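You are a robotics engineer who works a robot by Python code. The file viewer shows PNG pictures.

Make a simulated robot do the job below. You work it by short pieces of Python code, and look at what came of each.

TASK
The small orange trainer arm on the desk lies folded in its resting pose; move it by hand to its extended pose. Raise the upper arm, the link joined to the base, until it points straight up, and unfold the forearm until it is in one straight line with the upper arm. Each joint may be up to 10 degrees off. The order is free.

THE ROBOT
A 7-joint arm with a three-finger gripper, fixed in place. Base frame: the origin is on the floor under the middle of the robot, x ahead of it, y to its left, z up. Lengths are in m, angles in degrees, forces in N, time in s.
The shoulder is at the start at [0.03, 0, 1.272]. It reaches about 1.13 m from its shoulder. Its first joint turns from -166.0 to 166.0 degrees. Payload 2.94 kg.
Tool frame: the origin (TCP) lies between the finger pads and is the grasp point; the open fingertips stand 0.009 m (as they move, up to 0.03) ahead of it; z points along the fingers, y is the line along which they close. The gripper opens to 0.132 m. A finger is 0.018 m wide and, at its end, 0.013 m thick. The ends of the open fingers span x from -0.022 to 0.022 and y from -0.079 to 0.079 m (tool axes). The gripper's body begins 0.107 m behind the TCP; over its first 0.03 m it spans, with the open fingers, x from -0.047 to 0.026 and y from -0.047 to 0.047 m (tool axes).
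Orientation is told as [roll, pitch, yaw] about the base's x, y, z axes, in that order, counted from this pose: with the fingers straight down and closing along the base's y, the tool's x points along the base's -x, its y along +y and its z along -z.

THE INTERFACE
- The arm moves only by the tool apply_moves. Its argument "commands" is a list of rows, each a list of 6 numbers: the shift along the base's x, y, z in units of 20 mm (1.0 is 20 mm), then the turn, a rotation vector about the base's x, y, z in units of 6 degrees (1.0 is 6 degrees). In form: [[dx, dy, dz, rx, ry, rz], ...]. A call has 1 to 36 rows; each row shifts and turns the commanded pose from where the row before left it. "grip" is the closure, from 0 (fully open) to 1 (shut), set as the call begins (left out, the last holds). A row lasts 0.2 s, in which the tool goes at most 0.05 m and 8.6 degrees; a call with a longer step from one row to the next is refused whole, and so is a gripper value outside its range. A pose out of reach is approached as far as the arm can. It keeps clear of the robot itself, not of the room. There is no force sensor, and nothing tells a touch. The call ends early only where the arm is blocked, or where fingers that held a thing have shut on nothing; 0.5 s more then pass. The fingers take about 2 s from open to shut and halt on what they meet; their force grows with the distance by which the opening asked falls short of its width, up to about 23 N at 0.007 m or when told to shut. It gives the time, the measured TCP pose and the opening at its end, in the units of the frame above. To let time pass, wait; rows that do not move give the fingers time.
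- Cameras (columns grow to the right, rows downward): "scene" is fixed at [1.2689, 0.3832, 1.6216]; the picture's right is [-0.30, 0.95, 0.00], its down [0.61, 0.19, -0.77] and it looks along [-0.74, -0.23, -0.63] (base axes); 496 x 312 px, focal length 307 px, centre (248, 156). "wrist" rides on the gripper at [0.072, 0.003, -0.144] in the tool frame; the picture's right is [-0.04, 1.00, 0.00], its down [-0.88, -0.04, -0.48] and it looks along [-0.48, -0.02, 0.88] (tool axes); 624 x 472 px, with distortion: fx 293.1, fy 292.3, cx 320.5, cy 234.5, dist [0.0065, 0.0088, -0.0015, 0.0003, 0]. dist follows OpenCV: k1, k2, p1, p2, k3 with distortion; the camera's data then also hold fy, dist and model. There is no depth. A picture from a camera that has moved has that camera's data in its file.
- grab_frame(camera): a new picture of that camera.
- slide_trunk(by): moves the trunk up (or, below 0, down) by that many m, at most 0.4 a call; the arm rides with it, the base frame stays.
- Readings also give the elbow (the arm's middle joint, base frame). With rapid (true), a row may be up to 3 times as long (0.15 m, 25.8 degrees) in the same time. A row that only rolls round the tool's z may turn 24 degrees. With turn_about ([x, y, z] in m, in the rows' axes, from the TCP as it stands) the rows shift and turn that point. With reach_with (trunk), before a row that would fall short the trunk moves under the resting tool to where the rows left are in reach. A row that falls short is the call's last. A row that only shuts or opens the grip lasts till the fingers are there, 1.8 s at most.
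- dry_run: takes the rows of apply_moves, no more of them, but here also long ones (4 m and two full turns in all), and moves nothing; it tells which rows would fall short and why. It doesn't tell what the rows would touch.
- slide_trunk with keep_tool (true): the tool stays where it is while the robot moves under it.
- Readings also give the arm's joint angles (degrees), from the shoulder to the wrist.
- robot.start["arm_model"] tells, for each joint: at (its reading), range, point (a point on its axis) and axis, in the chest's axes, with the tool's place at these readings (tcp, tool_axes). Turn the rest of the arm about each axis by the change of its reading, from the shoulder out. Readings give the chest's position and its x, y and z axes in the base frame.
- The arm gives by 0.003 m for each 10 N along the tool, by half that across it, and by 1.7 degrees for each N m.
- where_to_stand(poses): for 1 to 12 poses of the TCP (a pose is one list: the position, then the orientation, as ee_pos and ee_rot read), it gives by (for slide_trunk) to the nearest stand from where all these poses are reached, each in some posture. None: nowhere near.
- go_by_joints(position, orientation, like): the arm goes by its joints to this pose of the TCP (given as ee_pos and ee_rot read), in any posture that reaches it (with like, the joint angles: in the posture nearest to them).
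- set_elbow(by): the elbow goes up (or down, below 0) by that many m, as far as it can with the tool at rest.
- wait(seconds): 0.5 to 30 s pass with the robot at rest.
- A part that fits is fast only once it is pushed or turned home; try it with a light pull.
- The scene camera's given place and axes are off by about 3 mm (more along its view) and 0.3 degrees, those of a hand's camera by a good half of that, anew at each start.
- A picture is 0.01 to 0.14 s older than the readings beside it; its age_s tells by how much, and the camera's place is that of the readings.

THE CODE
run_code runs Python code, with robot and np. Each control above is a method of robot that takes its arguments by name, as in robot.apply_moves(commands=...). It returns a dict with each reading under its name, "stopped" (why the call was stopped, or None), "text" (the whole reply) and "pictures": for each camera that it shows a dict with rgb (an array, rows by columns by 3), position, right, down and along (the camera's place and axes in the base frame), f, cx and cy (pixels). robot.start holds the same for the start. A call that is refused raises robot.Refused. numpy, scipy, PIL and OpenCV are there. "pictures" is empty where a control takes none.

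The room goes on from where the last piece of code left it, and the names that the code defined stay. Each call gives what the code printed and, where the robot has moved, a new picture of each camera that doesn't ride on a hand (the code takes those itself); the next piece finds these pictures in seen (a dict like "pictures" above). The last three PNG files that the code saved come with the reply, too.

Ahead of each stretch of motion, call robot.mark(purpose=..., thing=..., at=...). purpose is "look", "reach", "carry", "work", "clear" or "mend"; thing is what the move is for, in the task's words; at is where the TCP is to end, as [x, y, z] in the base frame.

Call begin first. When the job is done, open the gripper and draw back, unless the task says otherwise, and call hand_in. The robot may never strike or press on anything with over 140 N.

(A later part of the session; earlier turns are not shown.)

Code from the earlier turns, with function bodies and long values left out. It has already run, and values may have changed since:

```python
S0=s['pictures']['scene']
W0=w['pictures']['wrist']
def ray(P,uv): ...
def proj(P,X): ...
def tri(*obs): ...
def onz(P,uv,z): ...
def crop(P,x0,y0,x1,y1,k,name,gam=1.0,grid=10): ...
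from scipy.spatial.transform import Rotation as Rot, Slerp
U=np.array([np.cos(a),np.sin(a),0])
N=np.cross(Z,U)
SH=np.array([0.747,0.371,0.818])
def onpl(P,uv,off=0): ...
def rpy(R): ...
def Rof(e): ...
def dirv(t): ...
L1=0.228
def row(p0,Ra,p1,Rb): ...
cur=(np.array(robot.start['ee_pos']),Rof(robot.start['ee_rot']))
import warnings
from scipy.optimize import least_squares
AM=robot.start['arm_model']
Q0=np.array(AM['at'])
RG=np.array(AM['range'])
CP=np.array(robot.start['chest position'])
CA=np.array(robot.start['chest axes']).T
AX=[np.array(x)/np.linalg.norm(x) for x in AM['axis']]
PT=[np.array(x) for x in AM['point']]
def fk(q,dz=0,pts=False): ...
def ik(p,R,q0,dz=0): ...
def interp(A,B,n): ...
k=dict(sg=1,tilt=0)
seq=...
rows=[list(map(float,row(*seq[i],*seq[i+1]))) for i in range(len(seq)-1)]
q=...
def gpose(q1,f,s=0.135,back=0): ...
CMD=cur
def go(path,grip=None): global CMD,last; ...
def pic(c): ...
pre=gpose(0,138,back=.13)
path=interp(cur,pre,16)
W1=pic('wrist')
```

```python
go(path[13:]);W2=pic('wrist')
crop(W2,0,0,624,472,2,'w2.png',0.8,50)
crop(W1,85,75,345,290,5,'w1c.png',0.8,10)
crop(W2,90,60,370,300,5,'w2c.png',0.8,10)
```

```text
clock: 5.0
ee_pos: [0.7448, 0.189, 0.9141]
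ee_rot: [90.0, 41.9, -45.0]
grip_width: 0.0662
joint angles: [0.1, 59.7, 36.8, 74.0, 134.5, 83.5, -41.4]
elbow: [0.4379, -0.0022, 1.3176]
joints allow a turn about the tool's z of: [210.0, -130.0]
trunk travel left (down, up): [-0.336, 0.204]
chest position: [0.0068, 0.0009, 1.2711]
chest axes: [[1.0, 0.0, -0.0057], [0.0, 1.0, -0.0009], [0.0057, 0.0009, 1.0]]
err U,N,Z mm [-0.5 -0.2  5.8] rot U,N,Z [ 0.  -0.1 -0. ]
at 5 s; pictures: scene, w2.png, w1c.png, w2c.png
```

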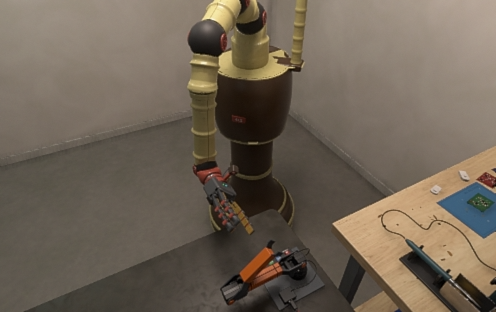

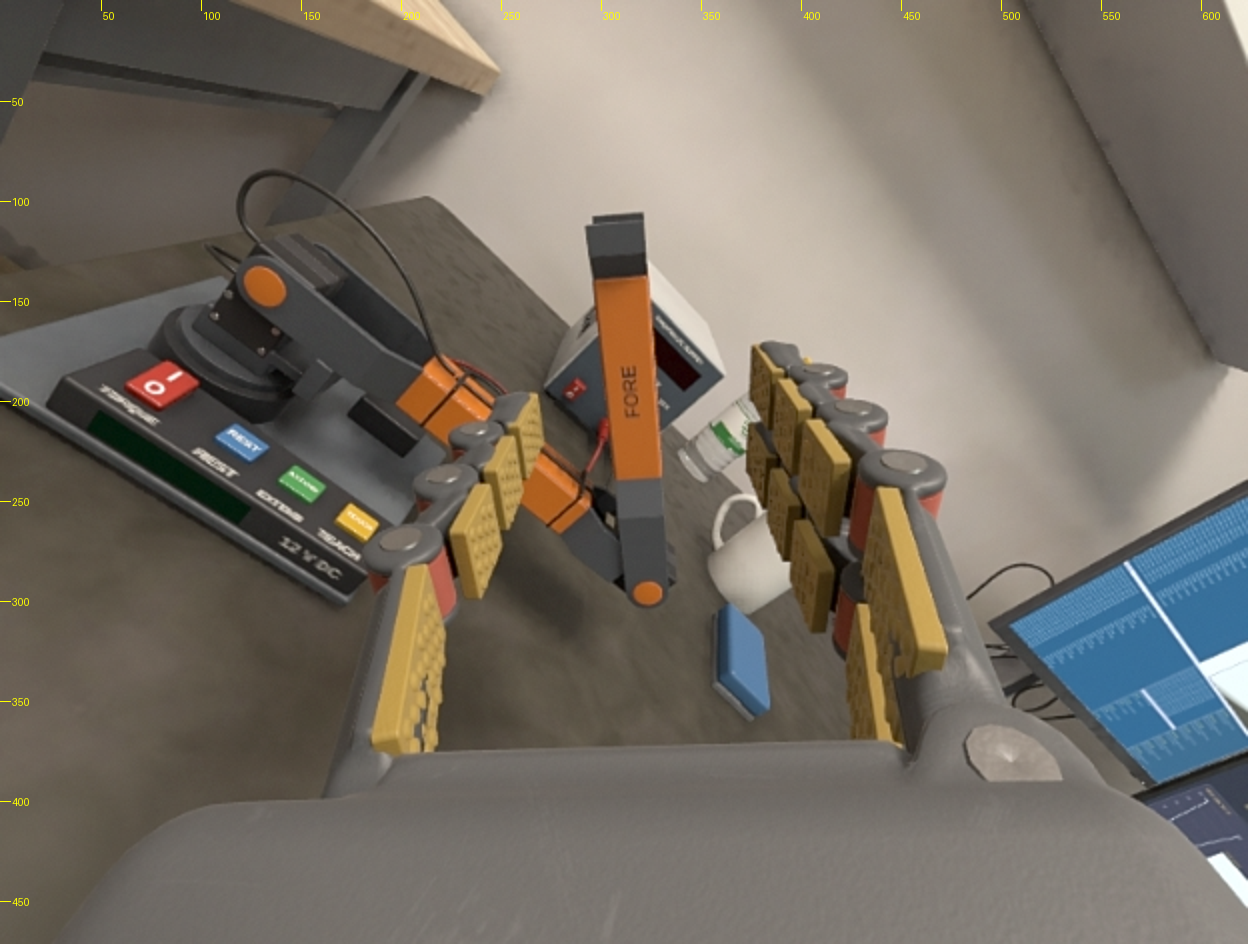

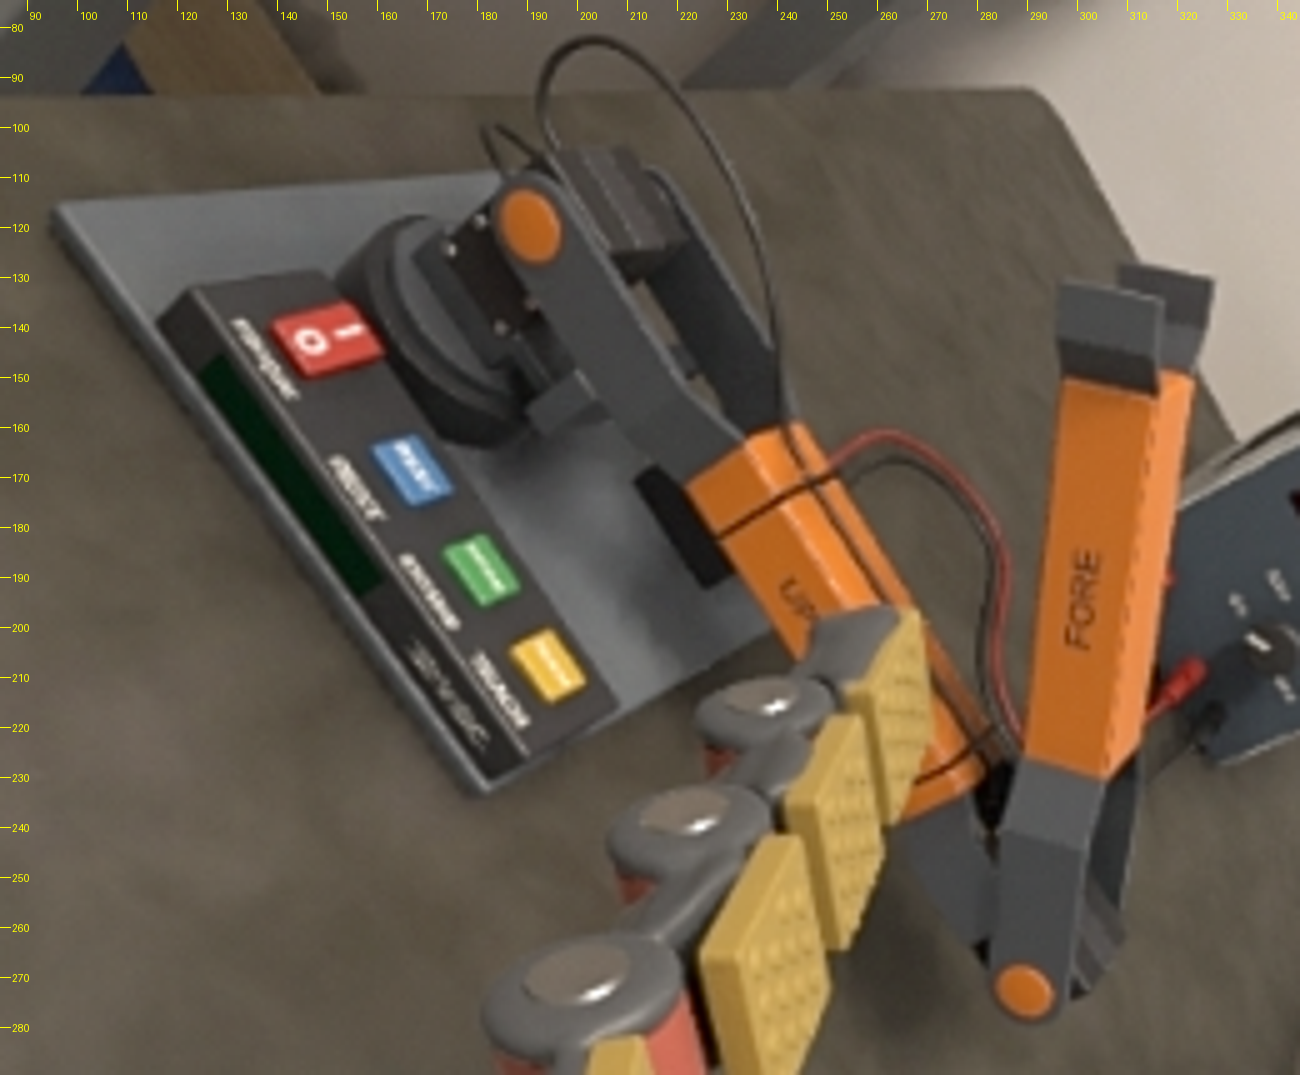

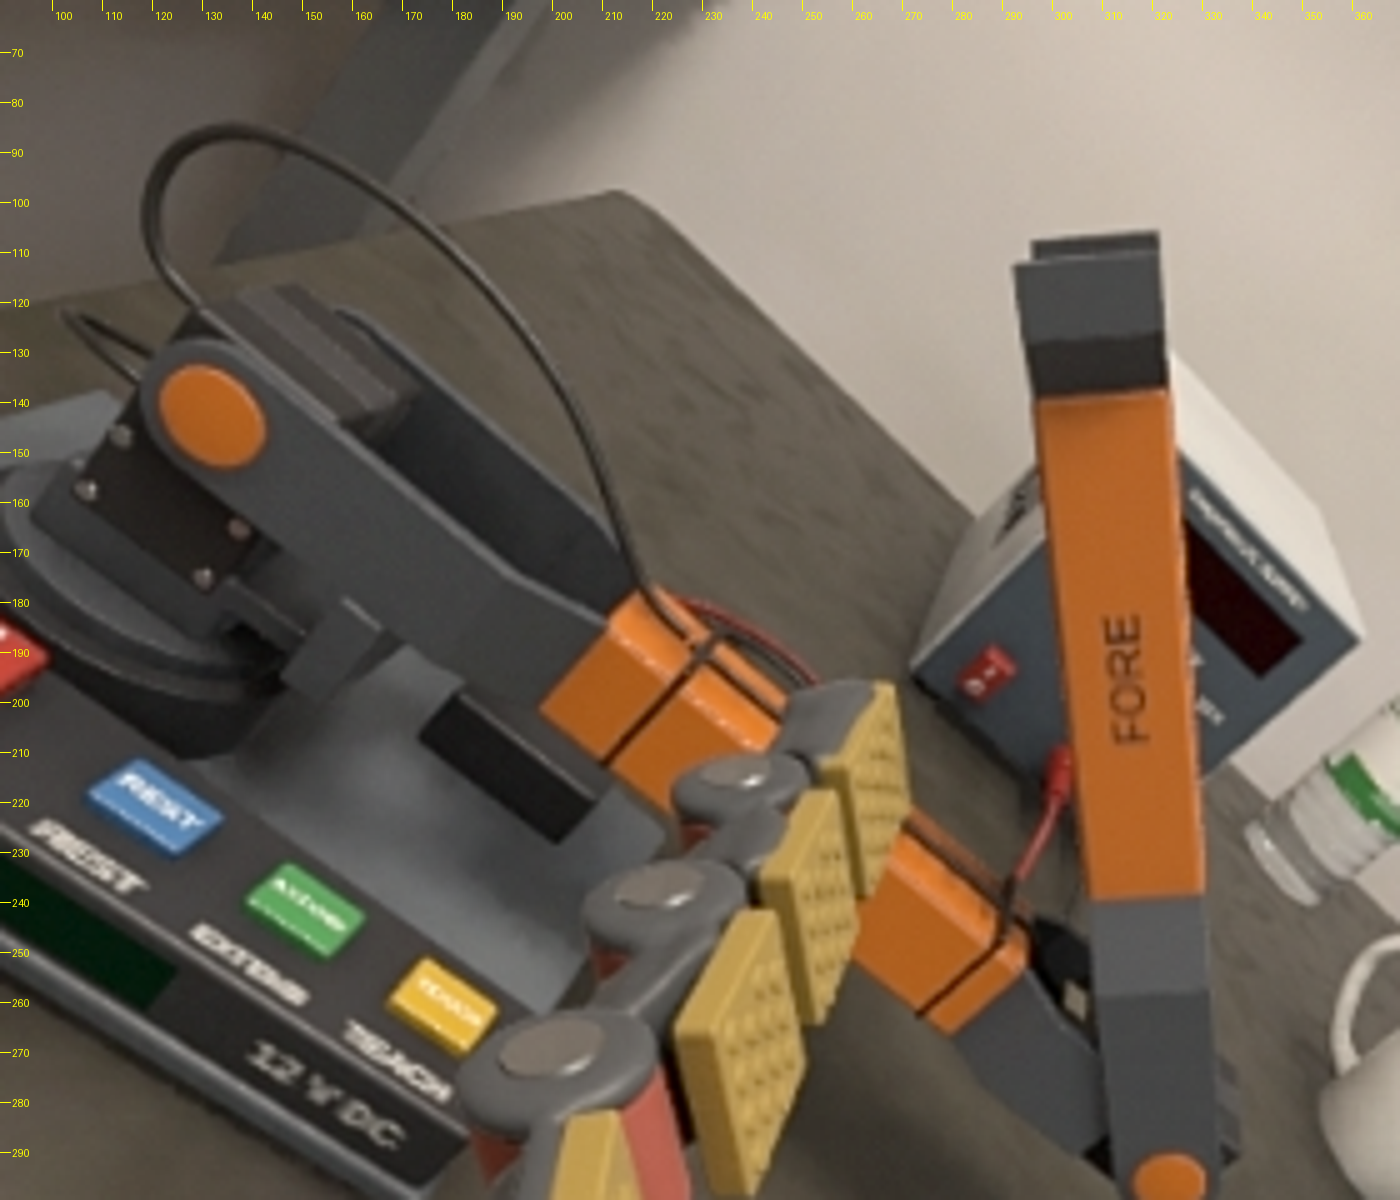

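```python
r=robot.grab_frame(camera='wrist');print(r['text']);W2b=r['pictures']['wrist'];print(W2['position'],W2b['position'])
def cap(P,uv,r=14):
    x0,y0=int(uv[0])-r,int(uv[1])-r
    a=P['rgb'][y0:y0+2*r+1,x0:x0+2*r+1].astype(float)
    m=a[...,0]-a[...,2]; m=np.clip((m-0.3*m.max())/(0.4*m.max()),0,1)
    yy,xx=np.mgrid[:m.shape[0],:m.shape[1]]
    return (x0+(m*xx).sum()/m.sum(),y0+(m*yy).sum()/m.sum())
s0=cap(W0,(533,179),6);s1=cap(W1,(190,120));s2=cap(W2,(132,143));e1=cap(W1,(289,273),10);e2=cap(W2,(323,296),11)
print(s0,s1,s2,cap(W2b,(132,143)),e1,e2)
print('sh',tri((W1,s1),(W2,s2)),tri((W0,s0),(W1,s1),(W2,s2)),tri((W0,s0),(W2,s2)))
print('el',tri((W1,e1),(W2,e2)))
F={'dist top':[(W1,(316,154)),(W2,(323.5,137.3)),(S0,(265,246.5))],'dist bot':[(W1,(297,150)),(W2,(296.3,139))],
'prox top':[(W1,(305.5,230)),(W2,(330.2,238)),(S0,(238.7,273.5))],'prox bot':[(W1,(289,226)),(W2,(307.5,239.3))],
'up prox top':[(W1,(233.5,162.5)),(W2,(211,184.3)),(S0,(277,262)),(W0,(512,203))],'up prox bot':[(W1,(221.5,171.5)),(W2,(197.3,201))],
'blue':[(W1,(167,168.5)),(W2,(120.5,220.3)),(S0,(278,258)),(W0,(501.5,175))],
'green':[(W1,(181,188.5)),(W2,(151,241)),(S0,(271,262.5)),(W0,(491.5,183))],
'yellow':[(W1,(194,207.5)),(W2,(178.5,260))],}
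for n,o in F.items(): print(n,tri(*o[:2]),tri(*o))
```

```text
taken
[0.6067 0.1241 0.9651] [0.6067 0.1241 0.9651]
(np.float64(533.6105181946766), np.float64(178.87411598302688)) (np.float64(190.749521909038), np.float64(119.7073806158366)) (np.float64(132.0471177944862), np.float64(142.72765621919967)) (np.float64(132.04917936001888), np.float64(142.73290825363088)) (np.float64(289.5778335005015), np.float64(272.72437311935806)) (np.float64(323.6322667023698), np.float64(296.07098674521353))
sh (array([0.7299, 0.3526, 0.8204]), [0.0005, 0.0005]) (array([0.7303, 0.3507, 0.8212]), [0.0025, 0.0017, 0.0008]) (array([0.7314, 0.3509, 0.8205]), [0.0016, 0.0016])
el (array([0.8898, 0.1921, 0.82  ]), [0.0001, 0.0001])
dist top (array([0.8136, 0.2834, 0.9348]), [0.0005, 0.0005]) (array([0.8129, 0.2844, 0.9352]), [0.0008, 0.0018, 0.0026])
dist bot (array([0.8027, 0.2936, 0.9172]), [0.0001, 0.0001]) (array([0.8027, 0.2936, 0.9172]), [0.0001, 0.0001])
prox top (array([0.8661, 0.2298, 0.8715]), [0.0003, 0.0003]) (array([0.8682, 0.2314, 0.8704]), [0.0001, 0.0009, 0.0009])
prox bot (array([0.8557, 0.2399, 0.8538]), [0.0003, 0.0003]) (array([0.8557, 0.2399, 0.8538]), [0.0003, 0.0003])
up prox top (array([0.7829, 0.3127, 0.8327]), [0.0006, 0.0006]) (array([0.784 , 0.3142, 0.8314]), [0.0005, 0.0008, 0.0042, 0.004])
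up prox bot (array([0.781 , 0.3095, 0.8119]), [0.0003, 0.0003]) (array([0.781 , 0.3095, 0.8119]), [0.0003, 0.0003])
blue (array([0.7304, 0.3045, 0.777 ]), [0.0002, 0.0002]) (array([0.7335, 0.3092, 0.7721]), [0.0006, 0.0002, 0.0044, 0.0045])
green (array([0.7493, 0.2848, 0.7776]), [0.0001, 0.0001]) (array([0.754 , 0.2913, 0.7702]), [0.0005, 0.0009, 0.0051, 0.0044])
yellow (array([0.7677, 0.2655, 0.778 ]), [0.0001, 0.0001]) (array([0.7677, 0.2655, 0.778 ]), [0.0001, 0.0001])
at 5 s; pictures: none, as the robot has not moved
```

```python
SH=np.array([0.747,0.3692,0.8203]);L1=0.2264
def meas(): return np.array(last['ee_pos']),Rof(last['ee_rot'])
p,R=meas()
for uv in [(268,196),(258,211),(257,218),(248,234),(244,242),(231,267)]:
    o,d=ray(W2,uv);o=R.T@(o-p);d=R.T@d;print((o+d*(-0.033-o[1])/d[1]))
CMD=(p,CMD[1])
g=gpose(0,140,back=0.008)
robot.mark(purpose='reach',thing="the trainer arm's forearm",at=[float(v) for v in g[0]])
mid=gpose(0,140,back=0.06)
go(interp(CMD,mid,2)+interp(mid,g,3));W3=pic('wrist')
crop(W3,0,0,624,472,2,'w3.png',0.8,50)
S3=pic('scene');crop(S3,195,192,345,312,8,'sc.png',0.7)
```

```text
[ 0.0075 -0.033   0.0311]
[ 0.0108 -0.033   0.0001]
[ 0.0088 -0.033  -0.0042]
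[ 0.0102 -0.033  -0.0247]
[ 0.0104 -0.033  -0.0325]
[ 0.0113 -0.033  -0.0529]
clock: 7.3
ee_pos: [0.8278, 0.2763, 0.9054]
ee_rot: [89.8, 40.2, -45.1]
grip_width: 0.0662
joint angles: [-8.1, 68.4, 29.7, 61.3, 141.4, 73.9, -37.4]
elbow: [0.4492, 0.0621, 1.2812]
joints allow a turn about the tool's z of: [210.0, -140.0]
trunk travel left (down, up): [-0.336, 0.204]
chest position: [0.0083, 0.0025, 1.2706]
chest axes: [[1.0, 0.0, -0.0066], [0.0, 1.0, -0.002], [0.0066, 0.002, 1.0]]
err U,N,Z mm [-0.2 -0.6 -1.7] rot U,N,Z [-0.15  0.2   0.03]
at 7 s; pictures: scene, w3.png, sc.png
```

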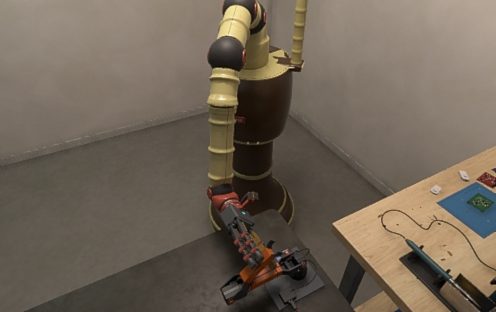

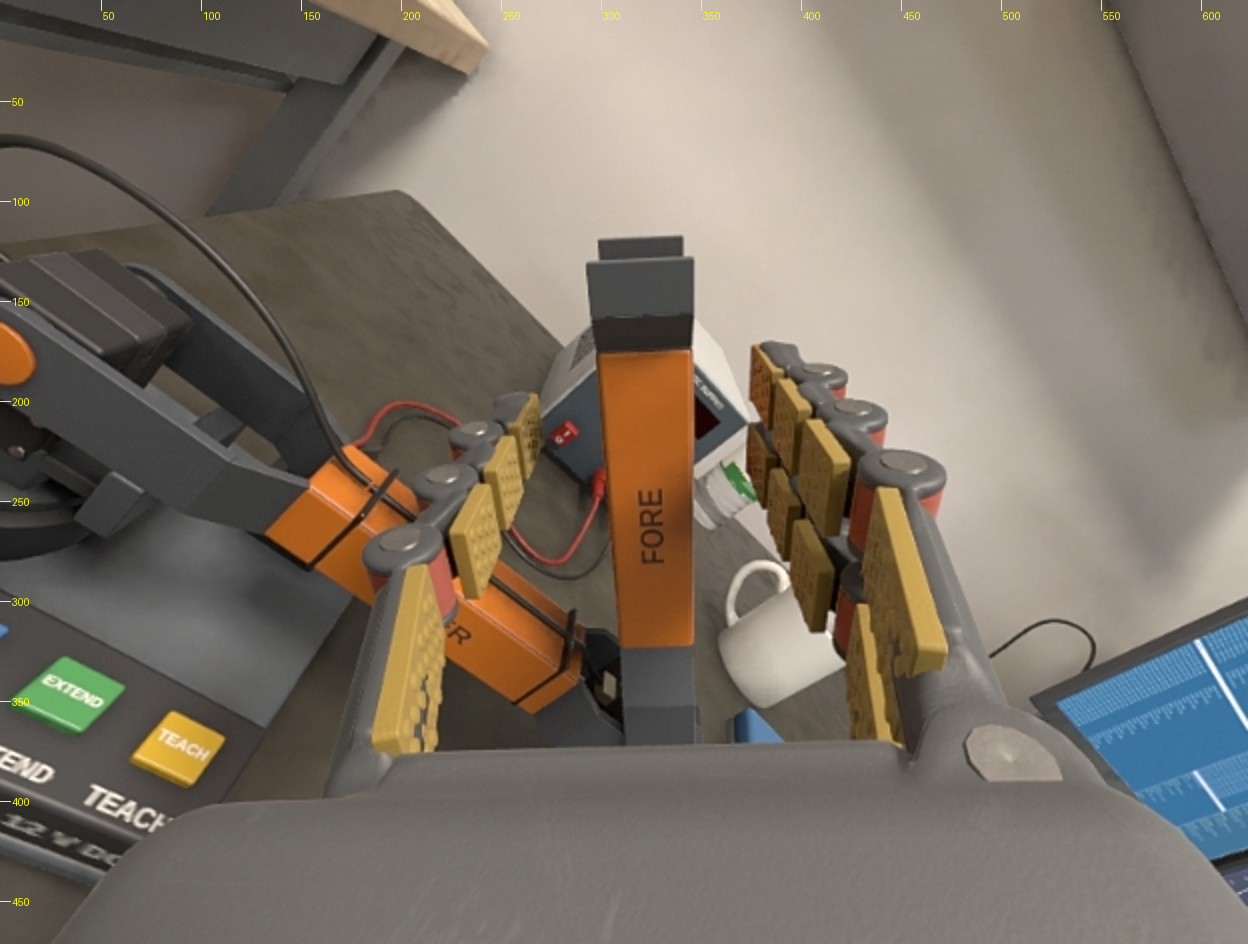

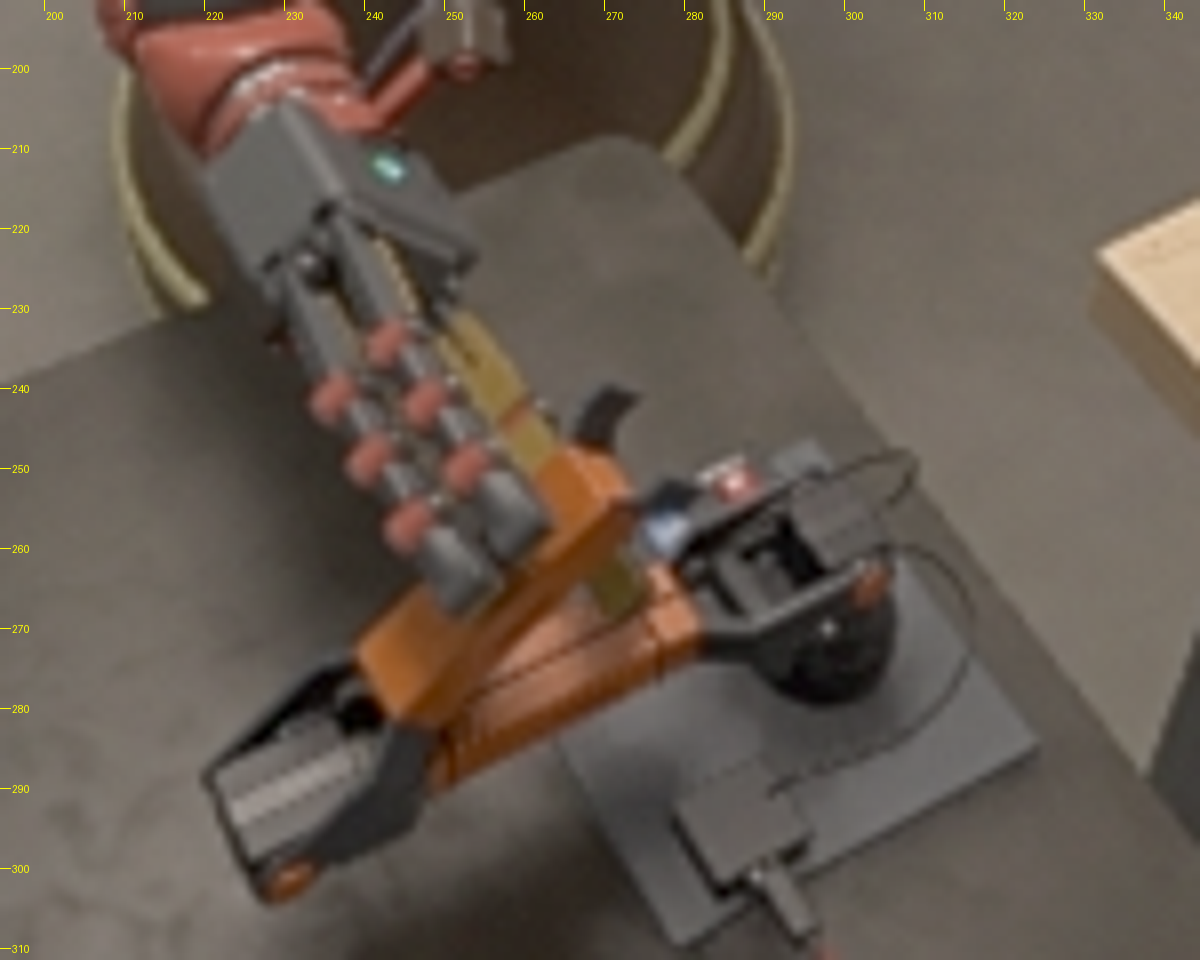

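```python
C3={'dist top':(345.5,174.3),'dist bot':(298.3,176),'prox top':(346,322),'prox bot':(310,323.3)}
p,R=meas()
for n,uv in C3.items():
    X,e=tri(*F[n][:2],(W3,uv));print(n,X,e,R.T@(X-p))
CMD=(p,CMD[1])
g2=(p+np.array([0,0,0.001]),CMD[1])
go([g2],grip=1.0)
W4=pic('wrist');crop(W4,0,0,624,472,2,'w3.png',0.8,50)
```

```text
dist top [0.8136 0.2831 0.9346] [0.0007, 0.0003, 0.0005] [ 0.0302  0.0127 -0.0053]
dist bot [0.8022 0.2929 0.9174] [0.0003, 0.0001, 0.0004] [ 0.0305 -0.0101 -0.0064]
prox top [0.867  0.2303 0.8712] [0.0003, 0.0004, 0.0003] [-0.0681  0.0127 -0.0048]
prox bot [0.8571 0.2408 0.853 ] [0.0005, 0.0002, 0.0003] [-0.0688 -0.0104 -0.0042]
clock: 8.3
ee_pos: [0.8277, 0.2763, 0.9069]
ee_rot: [90.1, 40.0, -44.9]
grip_width: 0.0249
joint angles: [-8.1, 68.3, 29.7, 61.3, 141.5, 74.0, -37.6]
elbow: [0.4487, 0.0605, 1.2854]
joints allow a turn about the tool's z of: [210.0, -140.0]
trunk travel left (down, up): [-0.336, 0.204]
chest position: [0.0082, 0.0023, 1.2707]
chest axes: [[1.0, -0.0001, -0.0065], [0.0001, 1.0, -0.0018], [0.0065, 0.0018, 1.0]]
err U,N,Z mm [-0.1 -0.1  0.5] rot U,N,Z [0.08 0.   0.04]
at 8 s; pictures: scene, w3.png
```

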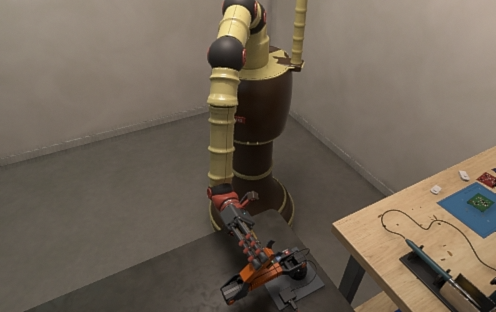

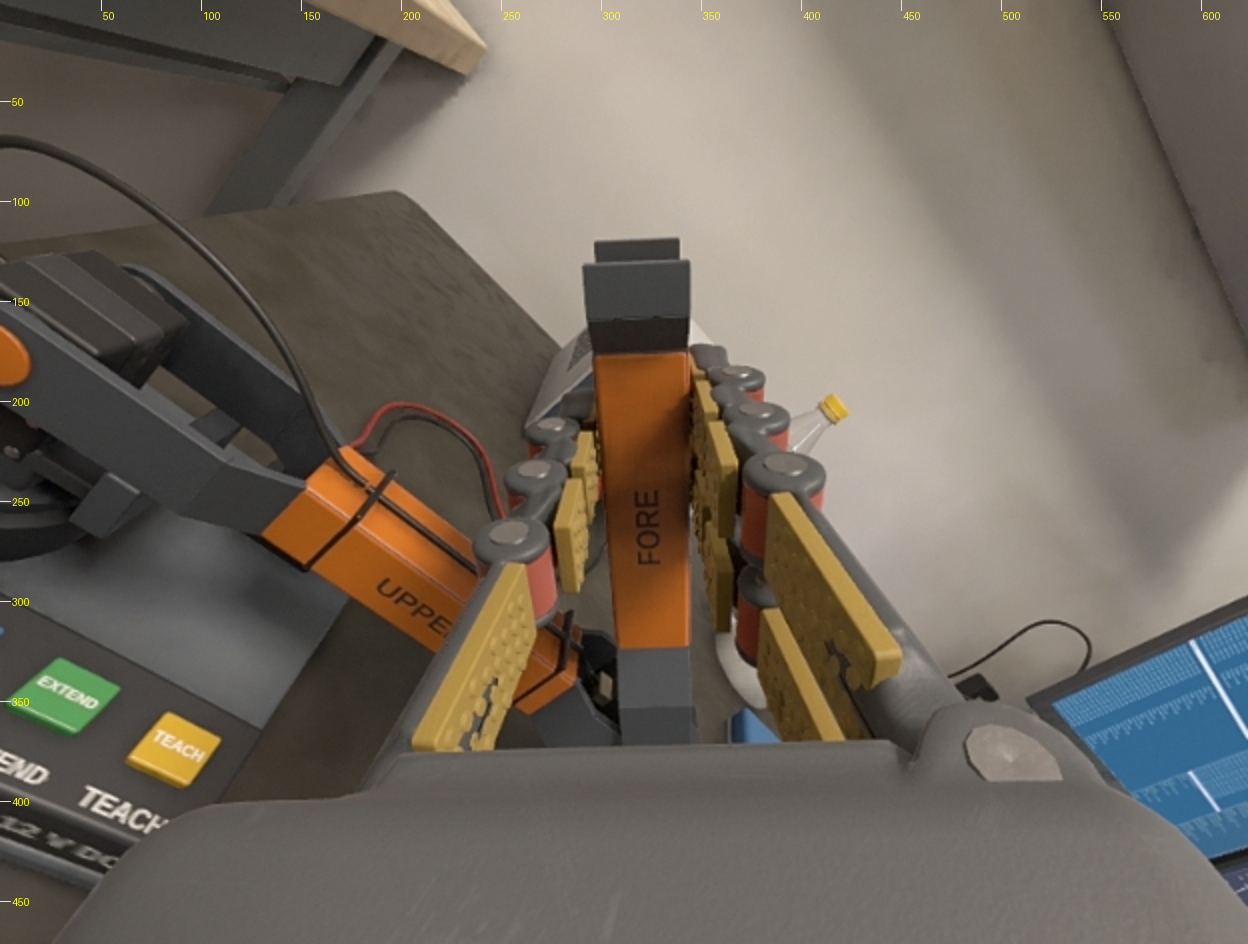

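```python
p,R=meas();CMD=(p,CMD[1])
E0=SH+L1*U; print('s',(p-E0)@dirv(140),'t',(p-E0)@dirv(50),'n',(p-E0)@N)
sG=(p-E0)@dirv(140);bk=-(p-E0)@N
G=lambda q,f: gpose(q,f,s=sG,back=bk)
robot.mark(purpose='work',thing="the trainer arm's upper arm and forearm",at=[float(v) for v in G(90,90)[0]])
go([G(q,140) for q in (1.5,3.5,6,9,12,15)])
def overlay(P,q,f,name,k=2,box=None):
    from PIL import ImageDraw
    h,w=P['rgb'].shape[:2];box=box or (0,0,w,h)
    im=crop(P,*box,k,name,0.8,50 if k<4 else 10);d=ImageDraw.Draw(im)
    E=SH+L1*dirv(q);sg=-1 if 'dist' in P else 1
    pts=[SH+sg*.024*N,E+sg*.024*N]
    for s in (.066,.1646):
        for t in (-.0115,.0115): pts.append(E+s*dirv(f)+t*dirv(f-90)+sg*.014*N)
    for s in (.066,.1646):
        for t in (-.0115,.0115): pts.append(SH+s*dirv(q)+t*dirv(q-90)+sg*.014*N)
    pts+=[np.array([0.7493,0.2848,0.7776]),np.array([0.7677,0.2655,0.778]),np.array([0.7304,0.3045,0.777])]
    for u,v in proj(P,np.array(pts)):
        x,y=(u-box[0]+.5)*k,(v-box[1]+.5)*k;d.ellipse([x-3,y-3,x+3,y+3],outline='cyan')
    im.save(name)
W5=pic('wrist');overlay(W5,15,140,'w.png');S5=pic('scene');overlay(S5,15,140,'sc.png',6,(185,152,365,312))
```

```text
s 0.13506305065613072 t -0.00028308473506223115 n -0.008626702730475883
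clock: 9.9
ee_pos: [0.8221, 0.2821, 0.9619]
ee_rot: [89.9, 39.7, -45.3]
grip_width: 0.0249
joint angles: [-8.7, 59.7, 31.5, 67.9, 142.2, 73.5, -37.9]
elbow: [0.4438, 0.0596, 1.3371]
joints allow a turn about the tool's z of: [210.0, -140.0]
trunk travel left (down, up): [-0.336, 0.204]
chest position: [0.0085, 0.0026, 1.2707]
chest axes: [[1.0, 0.0, -0.0067], [0.0, 1.0, -0.002], [0.0067, 0.002, 1.0]]
err U,N,Z mm [-0.5  0.1 -3.8] rot U,N,Z [-0.08 -0.3  -0.24]
at 10 s; pictures: scene, w.png, sc.png
```

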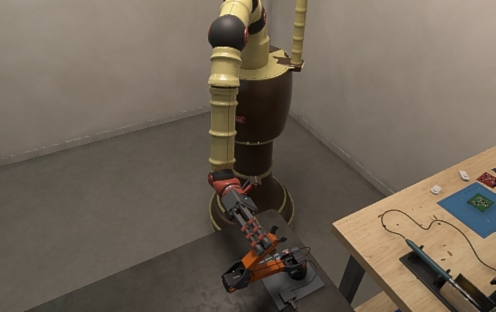

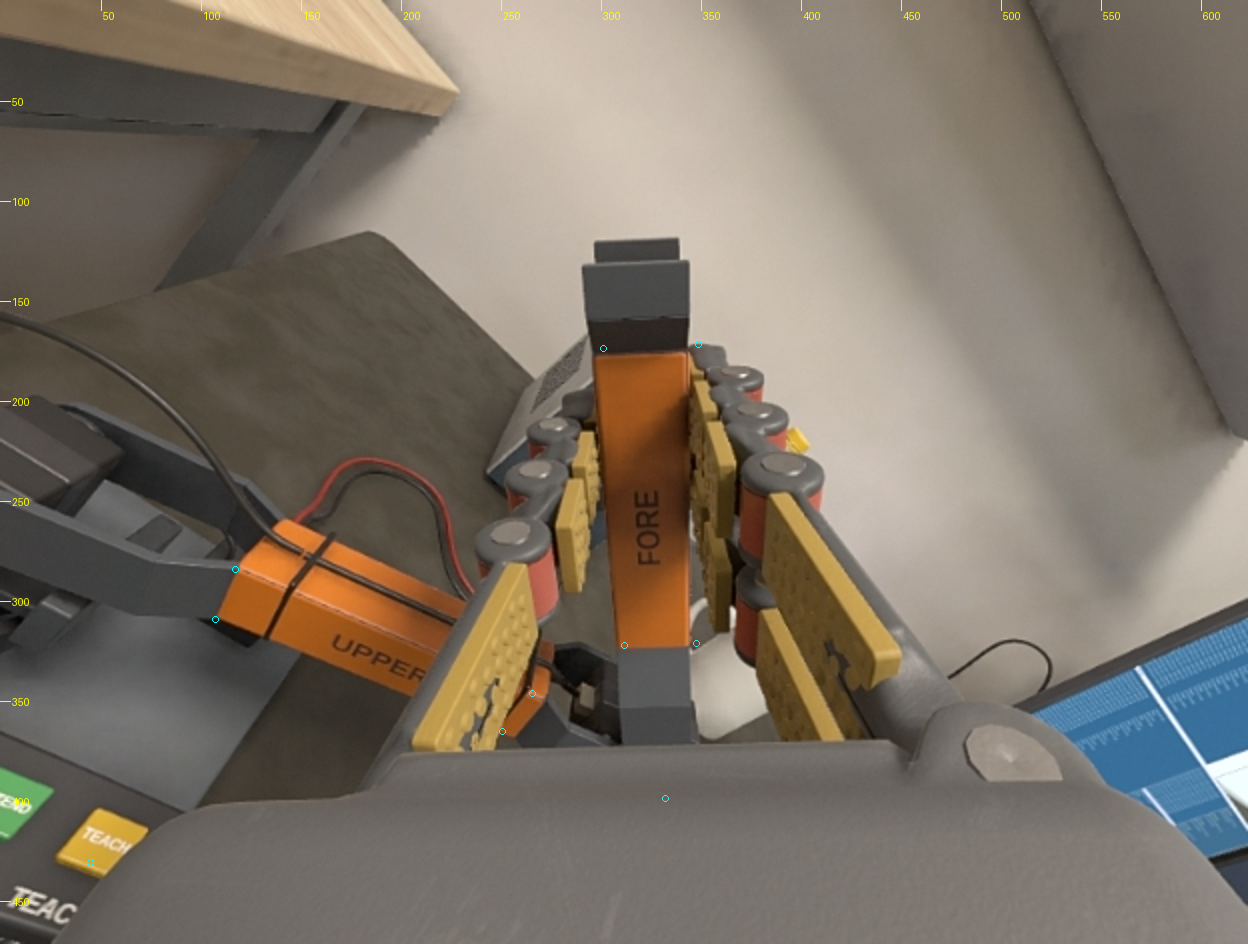

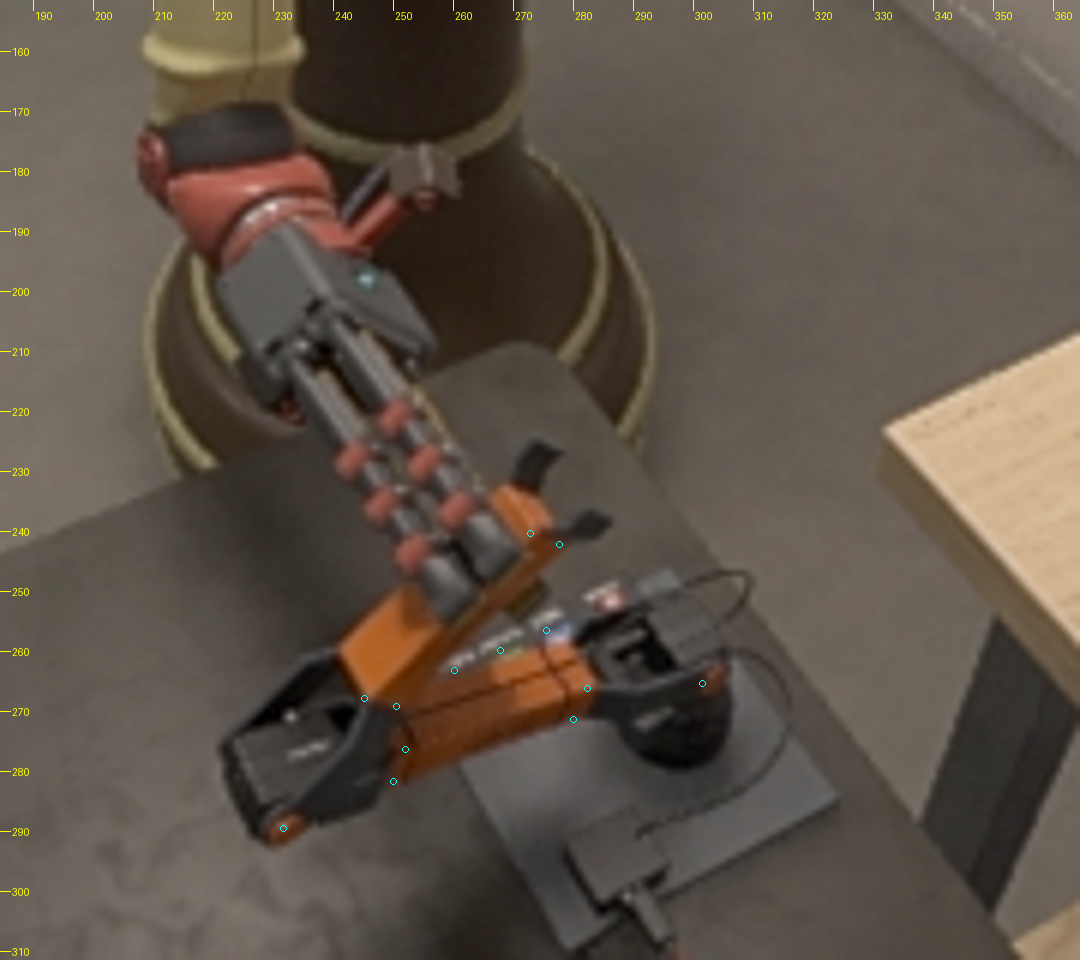

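```python
qs=np.r_[17.5,np.arange(21,82,4.),83.5,85]
fs=140-20*np.clip((qs-50)/35,0,1)**2
go([G(q,f) for q,f in zip(qs,fs)])
W6=pic('wrist');overlay(W6,85,120,'w.png');S6=pic('scene');overlay(S6,85,120,'sc.png',5,(215,102,425,312))
```

```text
clock: 14.1
ee_pos: [0.7069, 0.3959, 1.1617]
ee_rot: [90.1, 58.7, -45.0]
grip_width: 0.0255
joint angles: [-23.1, 28.9, 34.7, 93.8, 156.6, 69.4, -22.6]
elbow: [0.3287, 0.13, 1.5293]
joints allow a turn about the tool's z of: [190.0, -150.0]
trunk travel left (down, up): [-0.336, 0.204]
chest position: [0.006, 0.0024, 1.2705]
chest axes: [[1.0, -0.0001, -0.0041], [0.0001, 1.0, -0.0022], [0.0041, 0.0022, 1.0]]
err U,N,Z mm [ 0.6 -0.8 -1.1] rot U,N,Z [ 0.05 -1.3  -0.09]
at 14 s; pictures: scene, w.png, sc.png
```

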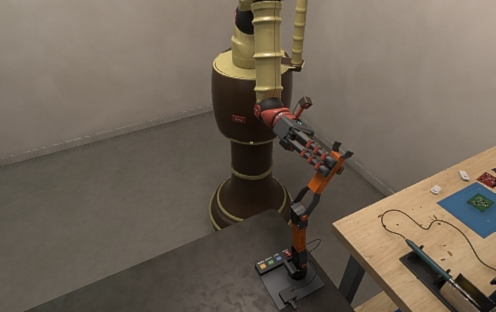

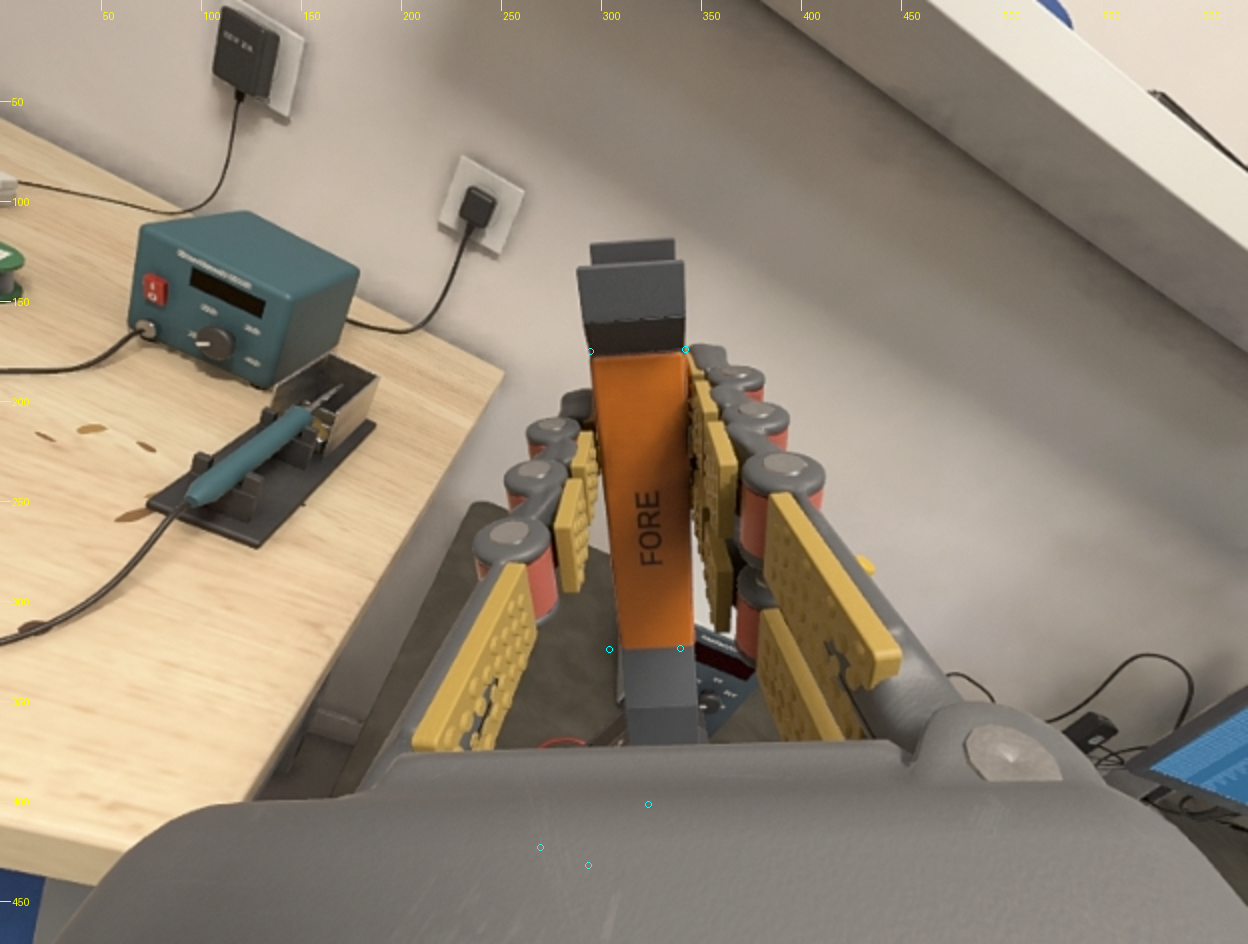

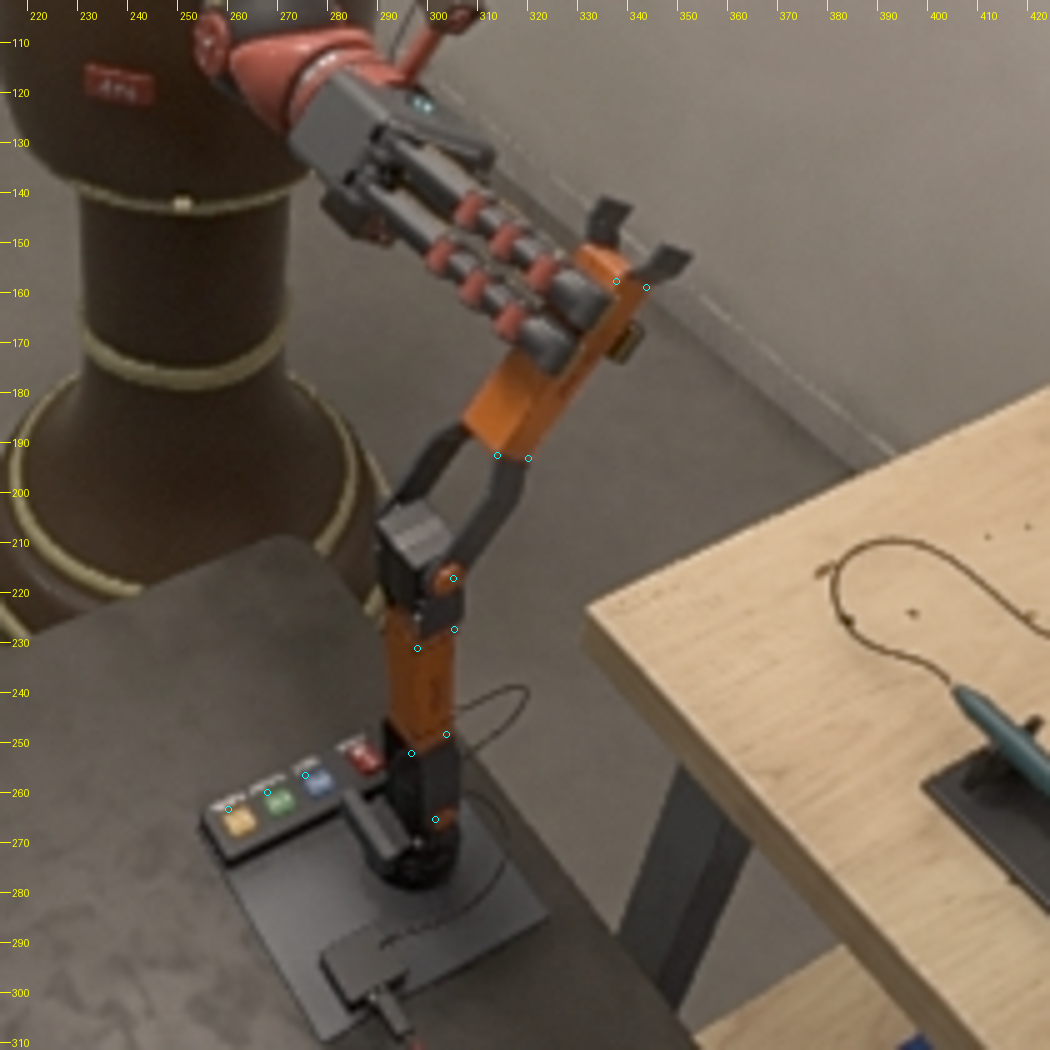

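```python
go([G(q,f) for q,f in [(87,119.5),(89.5,118),(91,115.5),(91.5,112),(91.3,108),(91,104),(90.7,100),(90.4,96),(90.2,93),(90,91),(90,89.7)]])
W7=pic('wrist');overlay(W7,90,90,'w.png');S7=pic('scene');overlay(S7,90,90,'sc.png',5,(215,102,425,312))
```

```text
clock: 16.6
ee_pos: [0.74, 0.3638, 1.1844]
ee_rot: [161.9, 89.2, 26.9]
grip_width: 0.0248
joint angles: [-18.4, 29.7, 31.5, 92.9, 151.1, 68.0, 11.9]
elbow: [0.3413, 0.0996, 1.5371]
joints allow a turn about the tool's z of: [160.0, -180.0]
trunk travel left (down, up): [-0.336, 0.204]
chest position: [0.0051, 0.0019, 1.2706]
chest axes: [[1.0, 0.0, -0.0039], [0.0, 1.0, -0.0016], [0.0039, 0.0016, 1.0]]
err U,N,Z mm [-1.8 -0.1  2.6] rot U,N,Z [ 0.76 -0.55 -0.  ]
at 17 s; pictures: scene, w.png, sc.png
```

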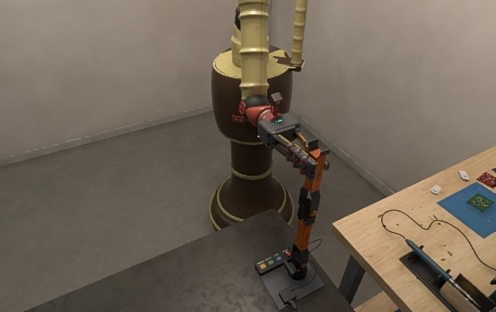

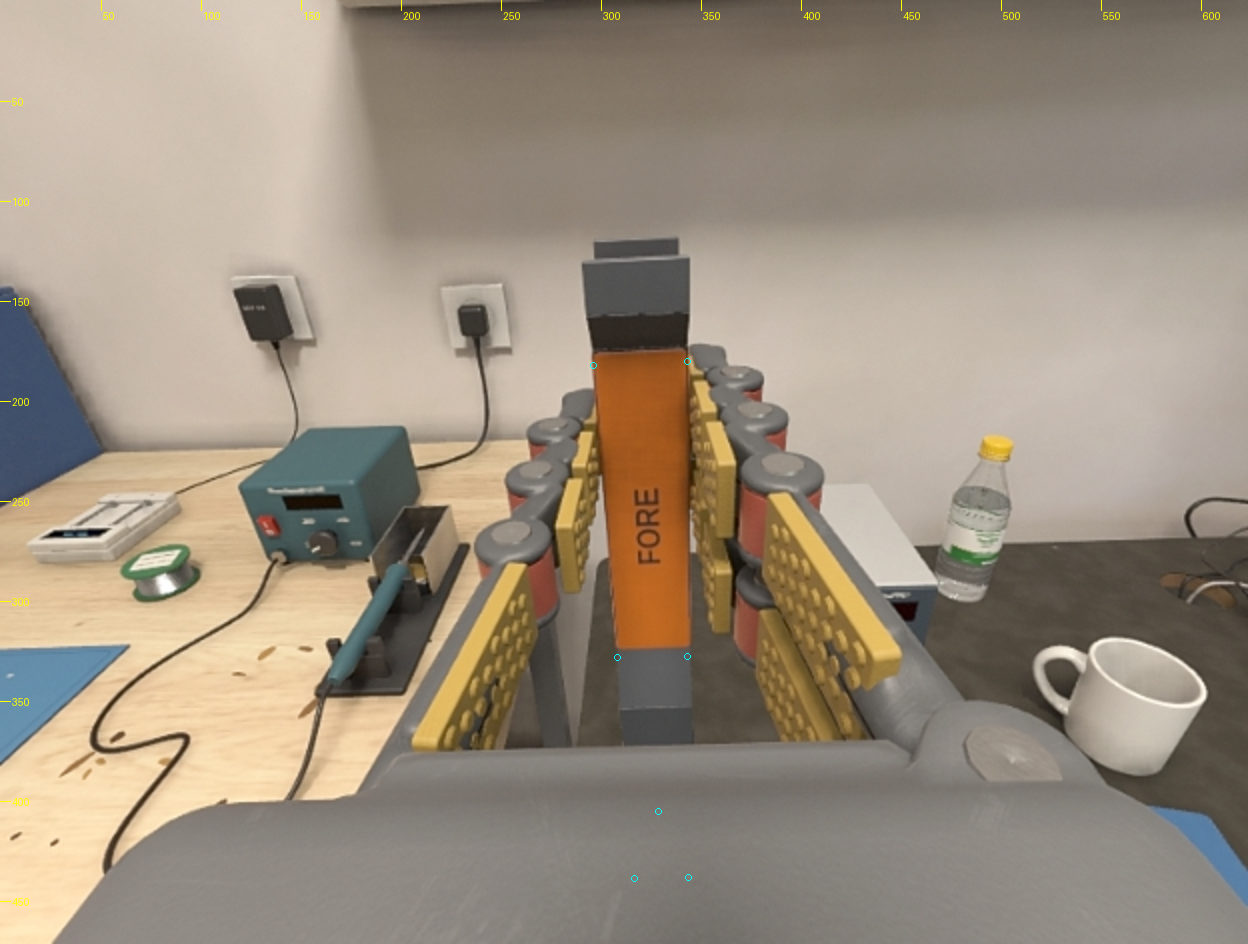

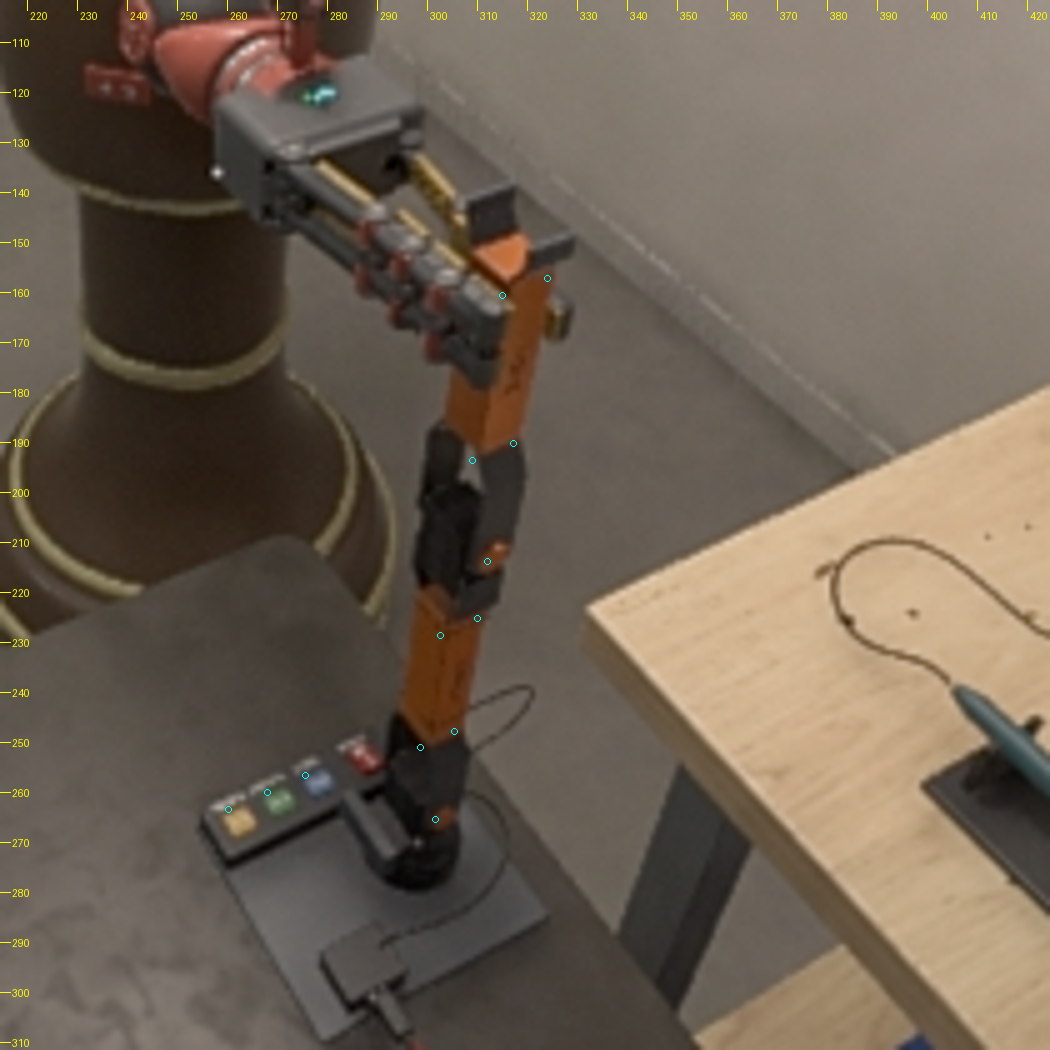

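```python
out=(CMD[0]-0.16*N,CMD[1])
robot.mark(purpose='clear',thing="the trainer arm's forearm",at=[float(v) for v in out[0]])
go([CMD],grip=0.0)
go(interp(CMD,out,5))
W8=pic('wrist');overlay(W8,90,90,'w.png');S8=pic('scene');overlay(S8,90,90,'sc.png',5,(215,102,425,312))
sh=onpl(S8,cap(S8,(303,265),5),.025);el=onpl(S8,cap(S8,(313,212),5),.025)
print(sh,el,'upper arm',np.degrees(np.arctan2(*(el-sh)[::-1])))
```

```text
clock: 18.5
ee_pos: [0.7402, 0.3629, 1.1791]
ee_rot: [-34.4, 89.7, -169.4]
grip_width: 0.1317
joint angles: [-18.2, 31.0, 29.8, 94.4, 150.9, 68.1, 11.8]
elbow: [0.342, 0.1025, 1.5416]
joints allow a turn about the tool's z of: [160.0, -180.0]
trunk travel left (down, up): [-0.336, 0.204]
chest position: [0.007, 0.0031, 1.275]
chest axes: [[1.0, 0.0, -0.0053], [0.0, 1.0, -0.0027], [0.0053, 0.0027, 1.0]]
err U,N,Z mm [-1.1 -0.6 -2.7] rot U,N,Z [-0.25 -0.13  0.  ]
clock: 20.0
ee_pos: [0.6278, 0.2513, 1.1779]
ee_rot: [-31.0, 89.7, -165.9]
grip_width: 0.1317
joint angles: [-8.5, 18.9, 37.5, 111.7, 142.9, 80.3, 7.2]
elbow: [0.3091, 0.0405, 1.5769]
joints allow a turn about the tool's z of: [160.0, -180.0]
trunk travel left (down, up): [-0.336, 0.204]
chest position: [0.0048, 0.0009, 1.2746]
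chest axes: [[1.0, 0.0001, -0.0039], [-0.0001, 1.0, -0.001], [0.0039, 0.001, 1.0]]
err U,N,Z mm [-1.6  1.  -3.9] rot U,N,Z [-0.26 -0.15  0.1 ]
[-0.0057 -0.0003] [-0.0035  0.2297] upper arm 89.45601012966424
at 20 s; pictures: scene, w.png, sc.png
```

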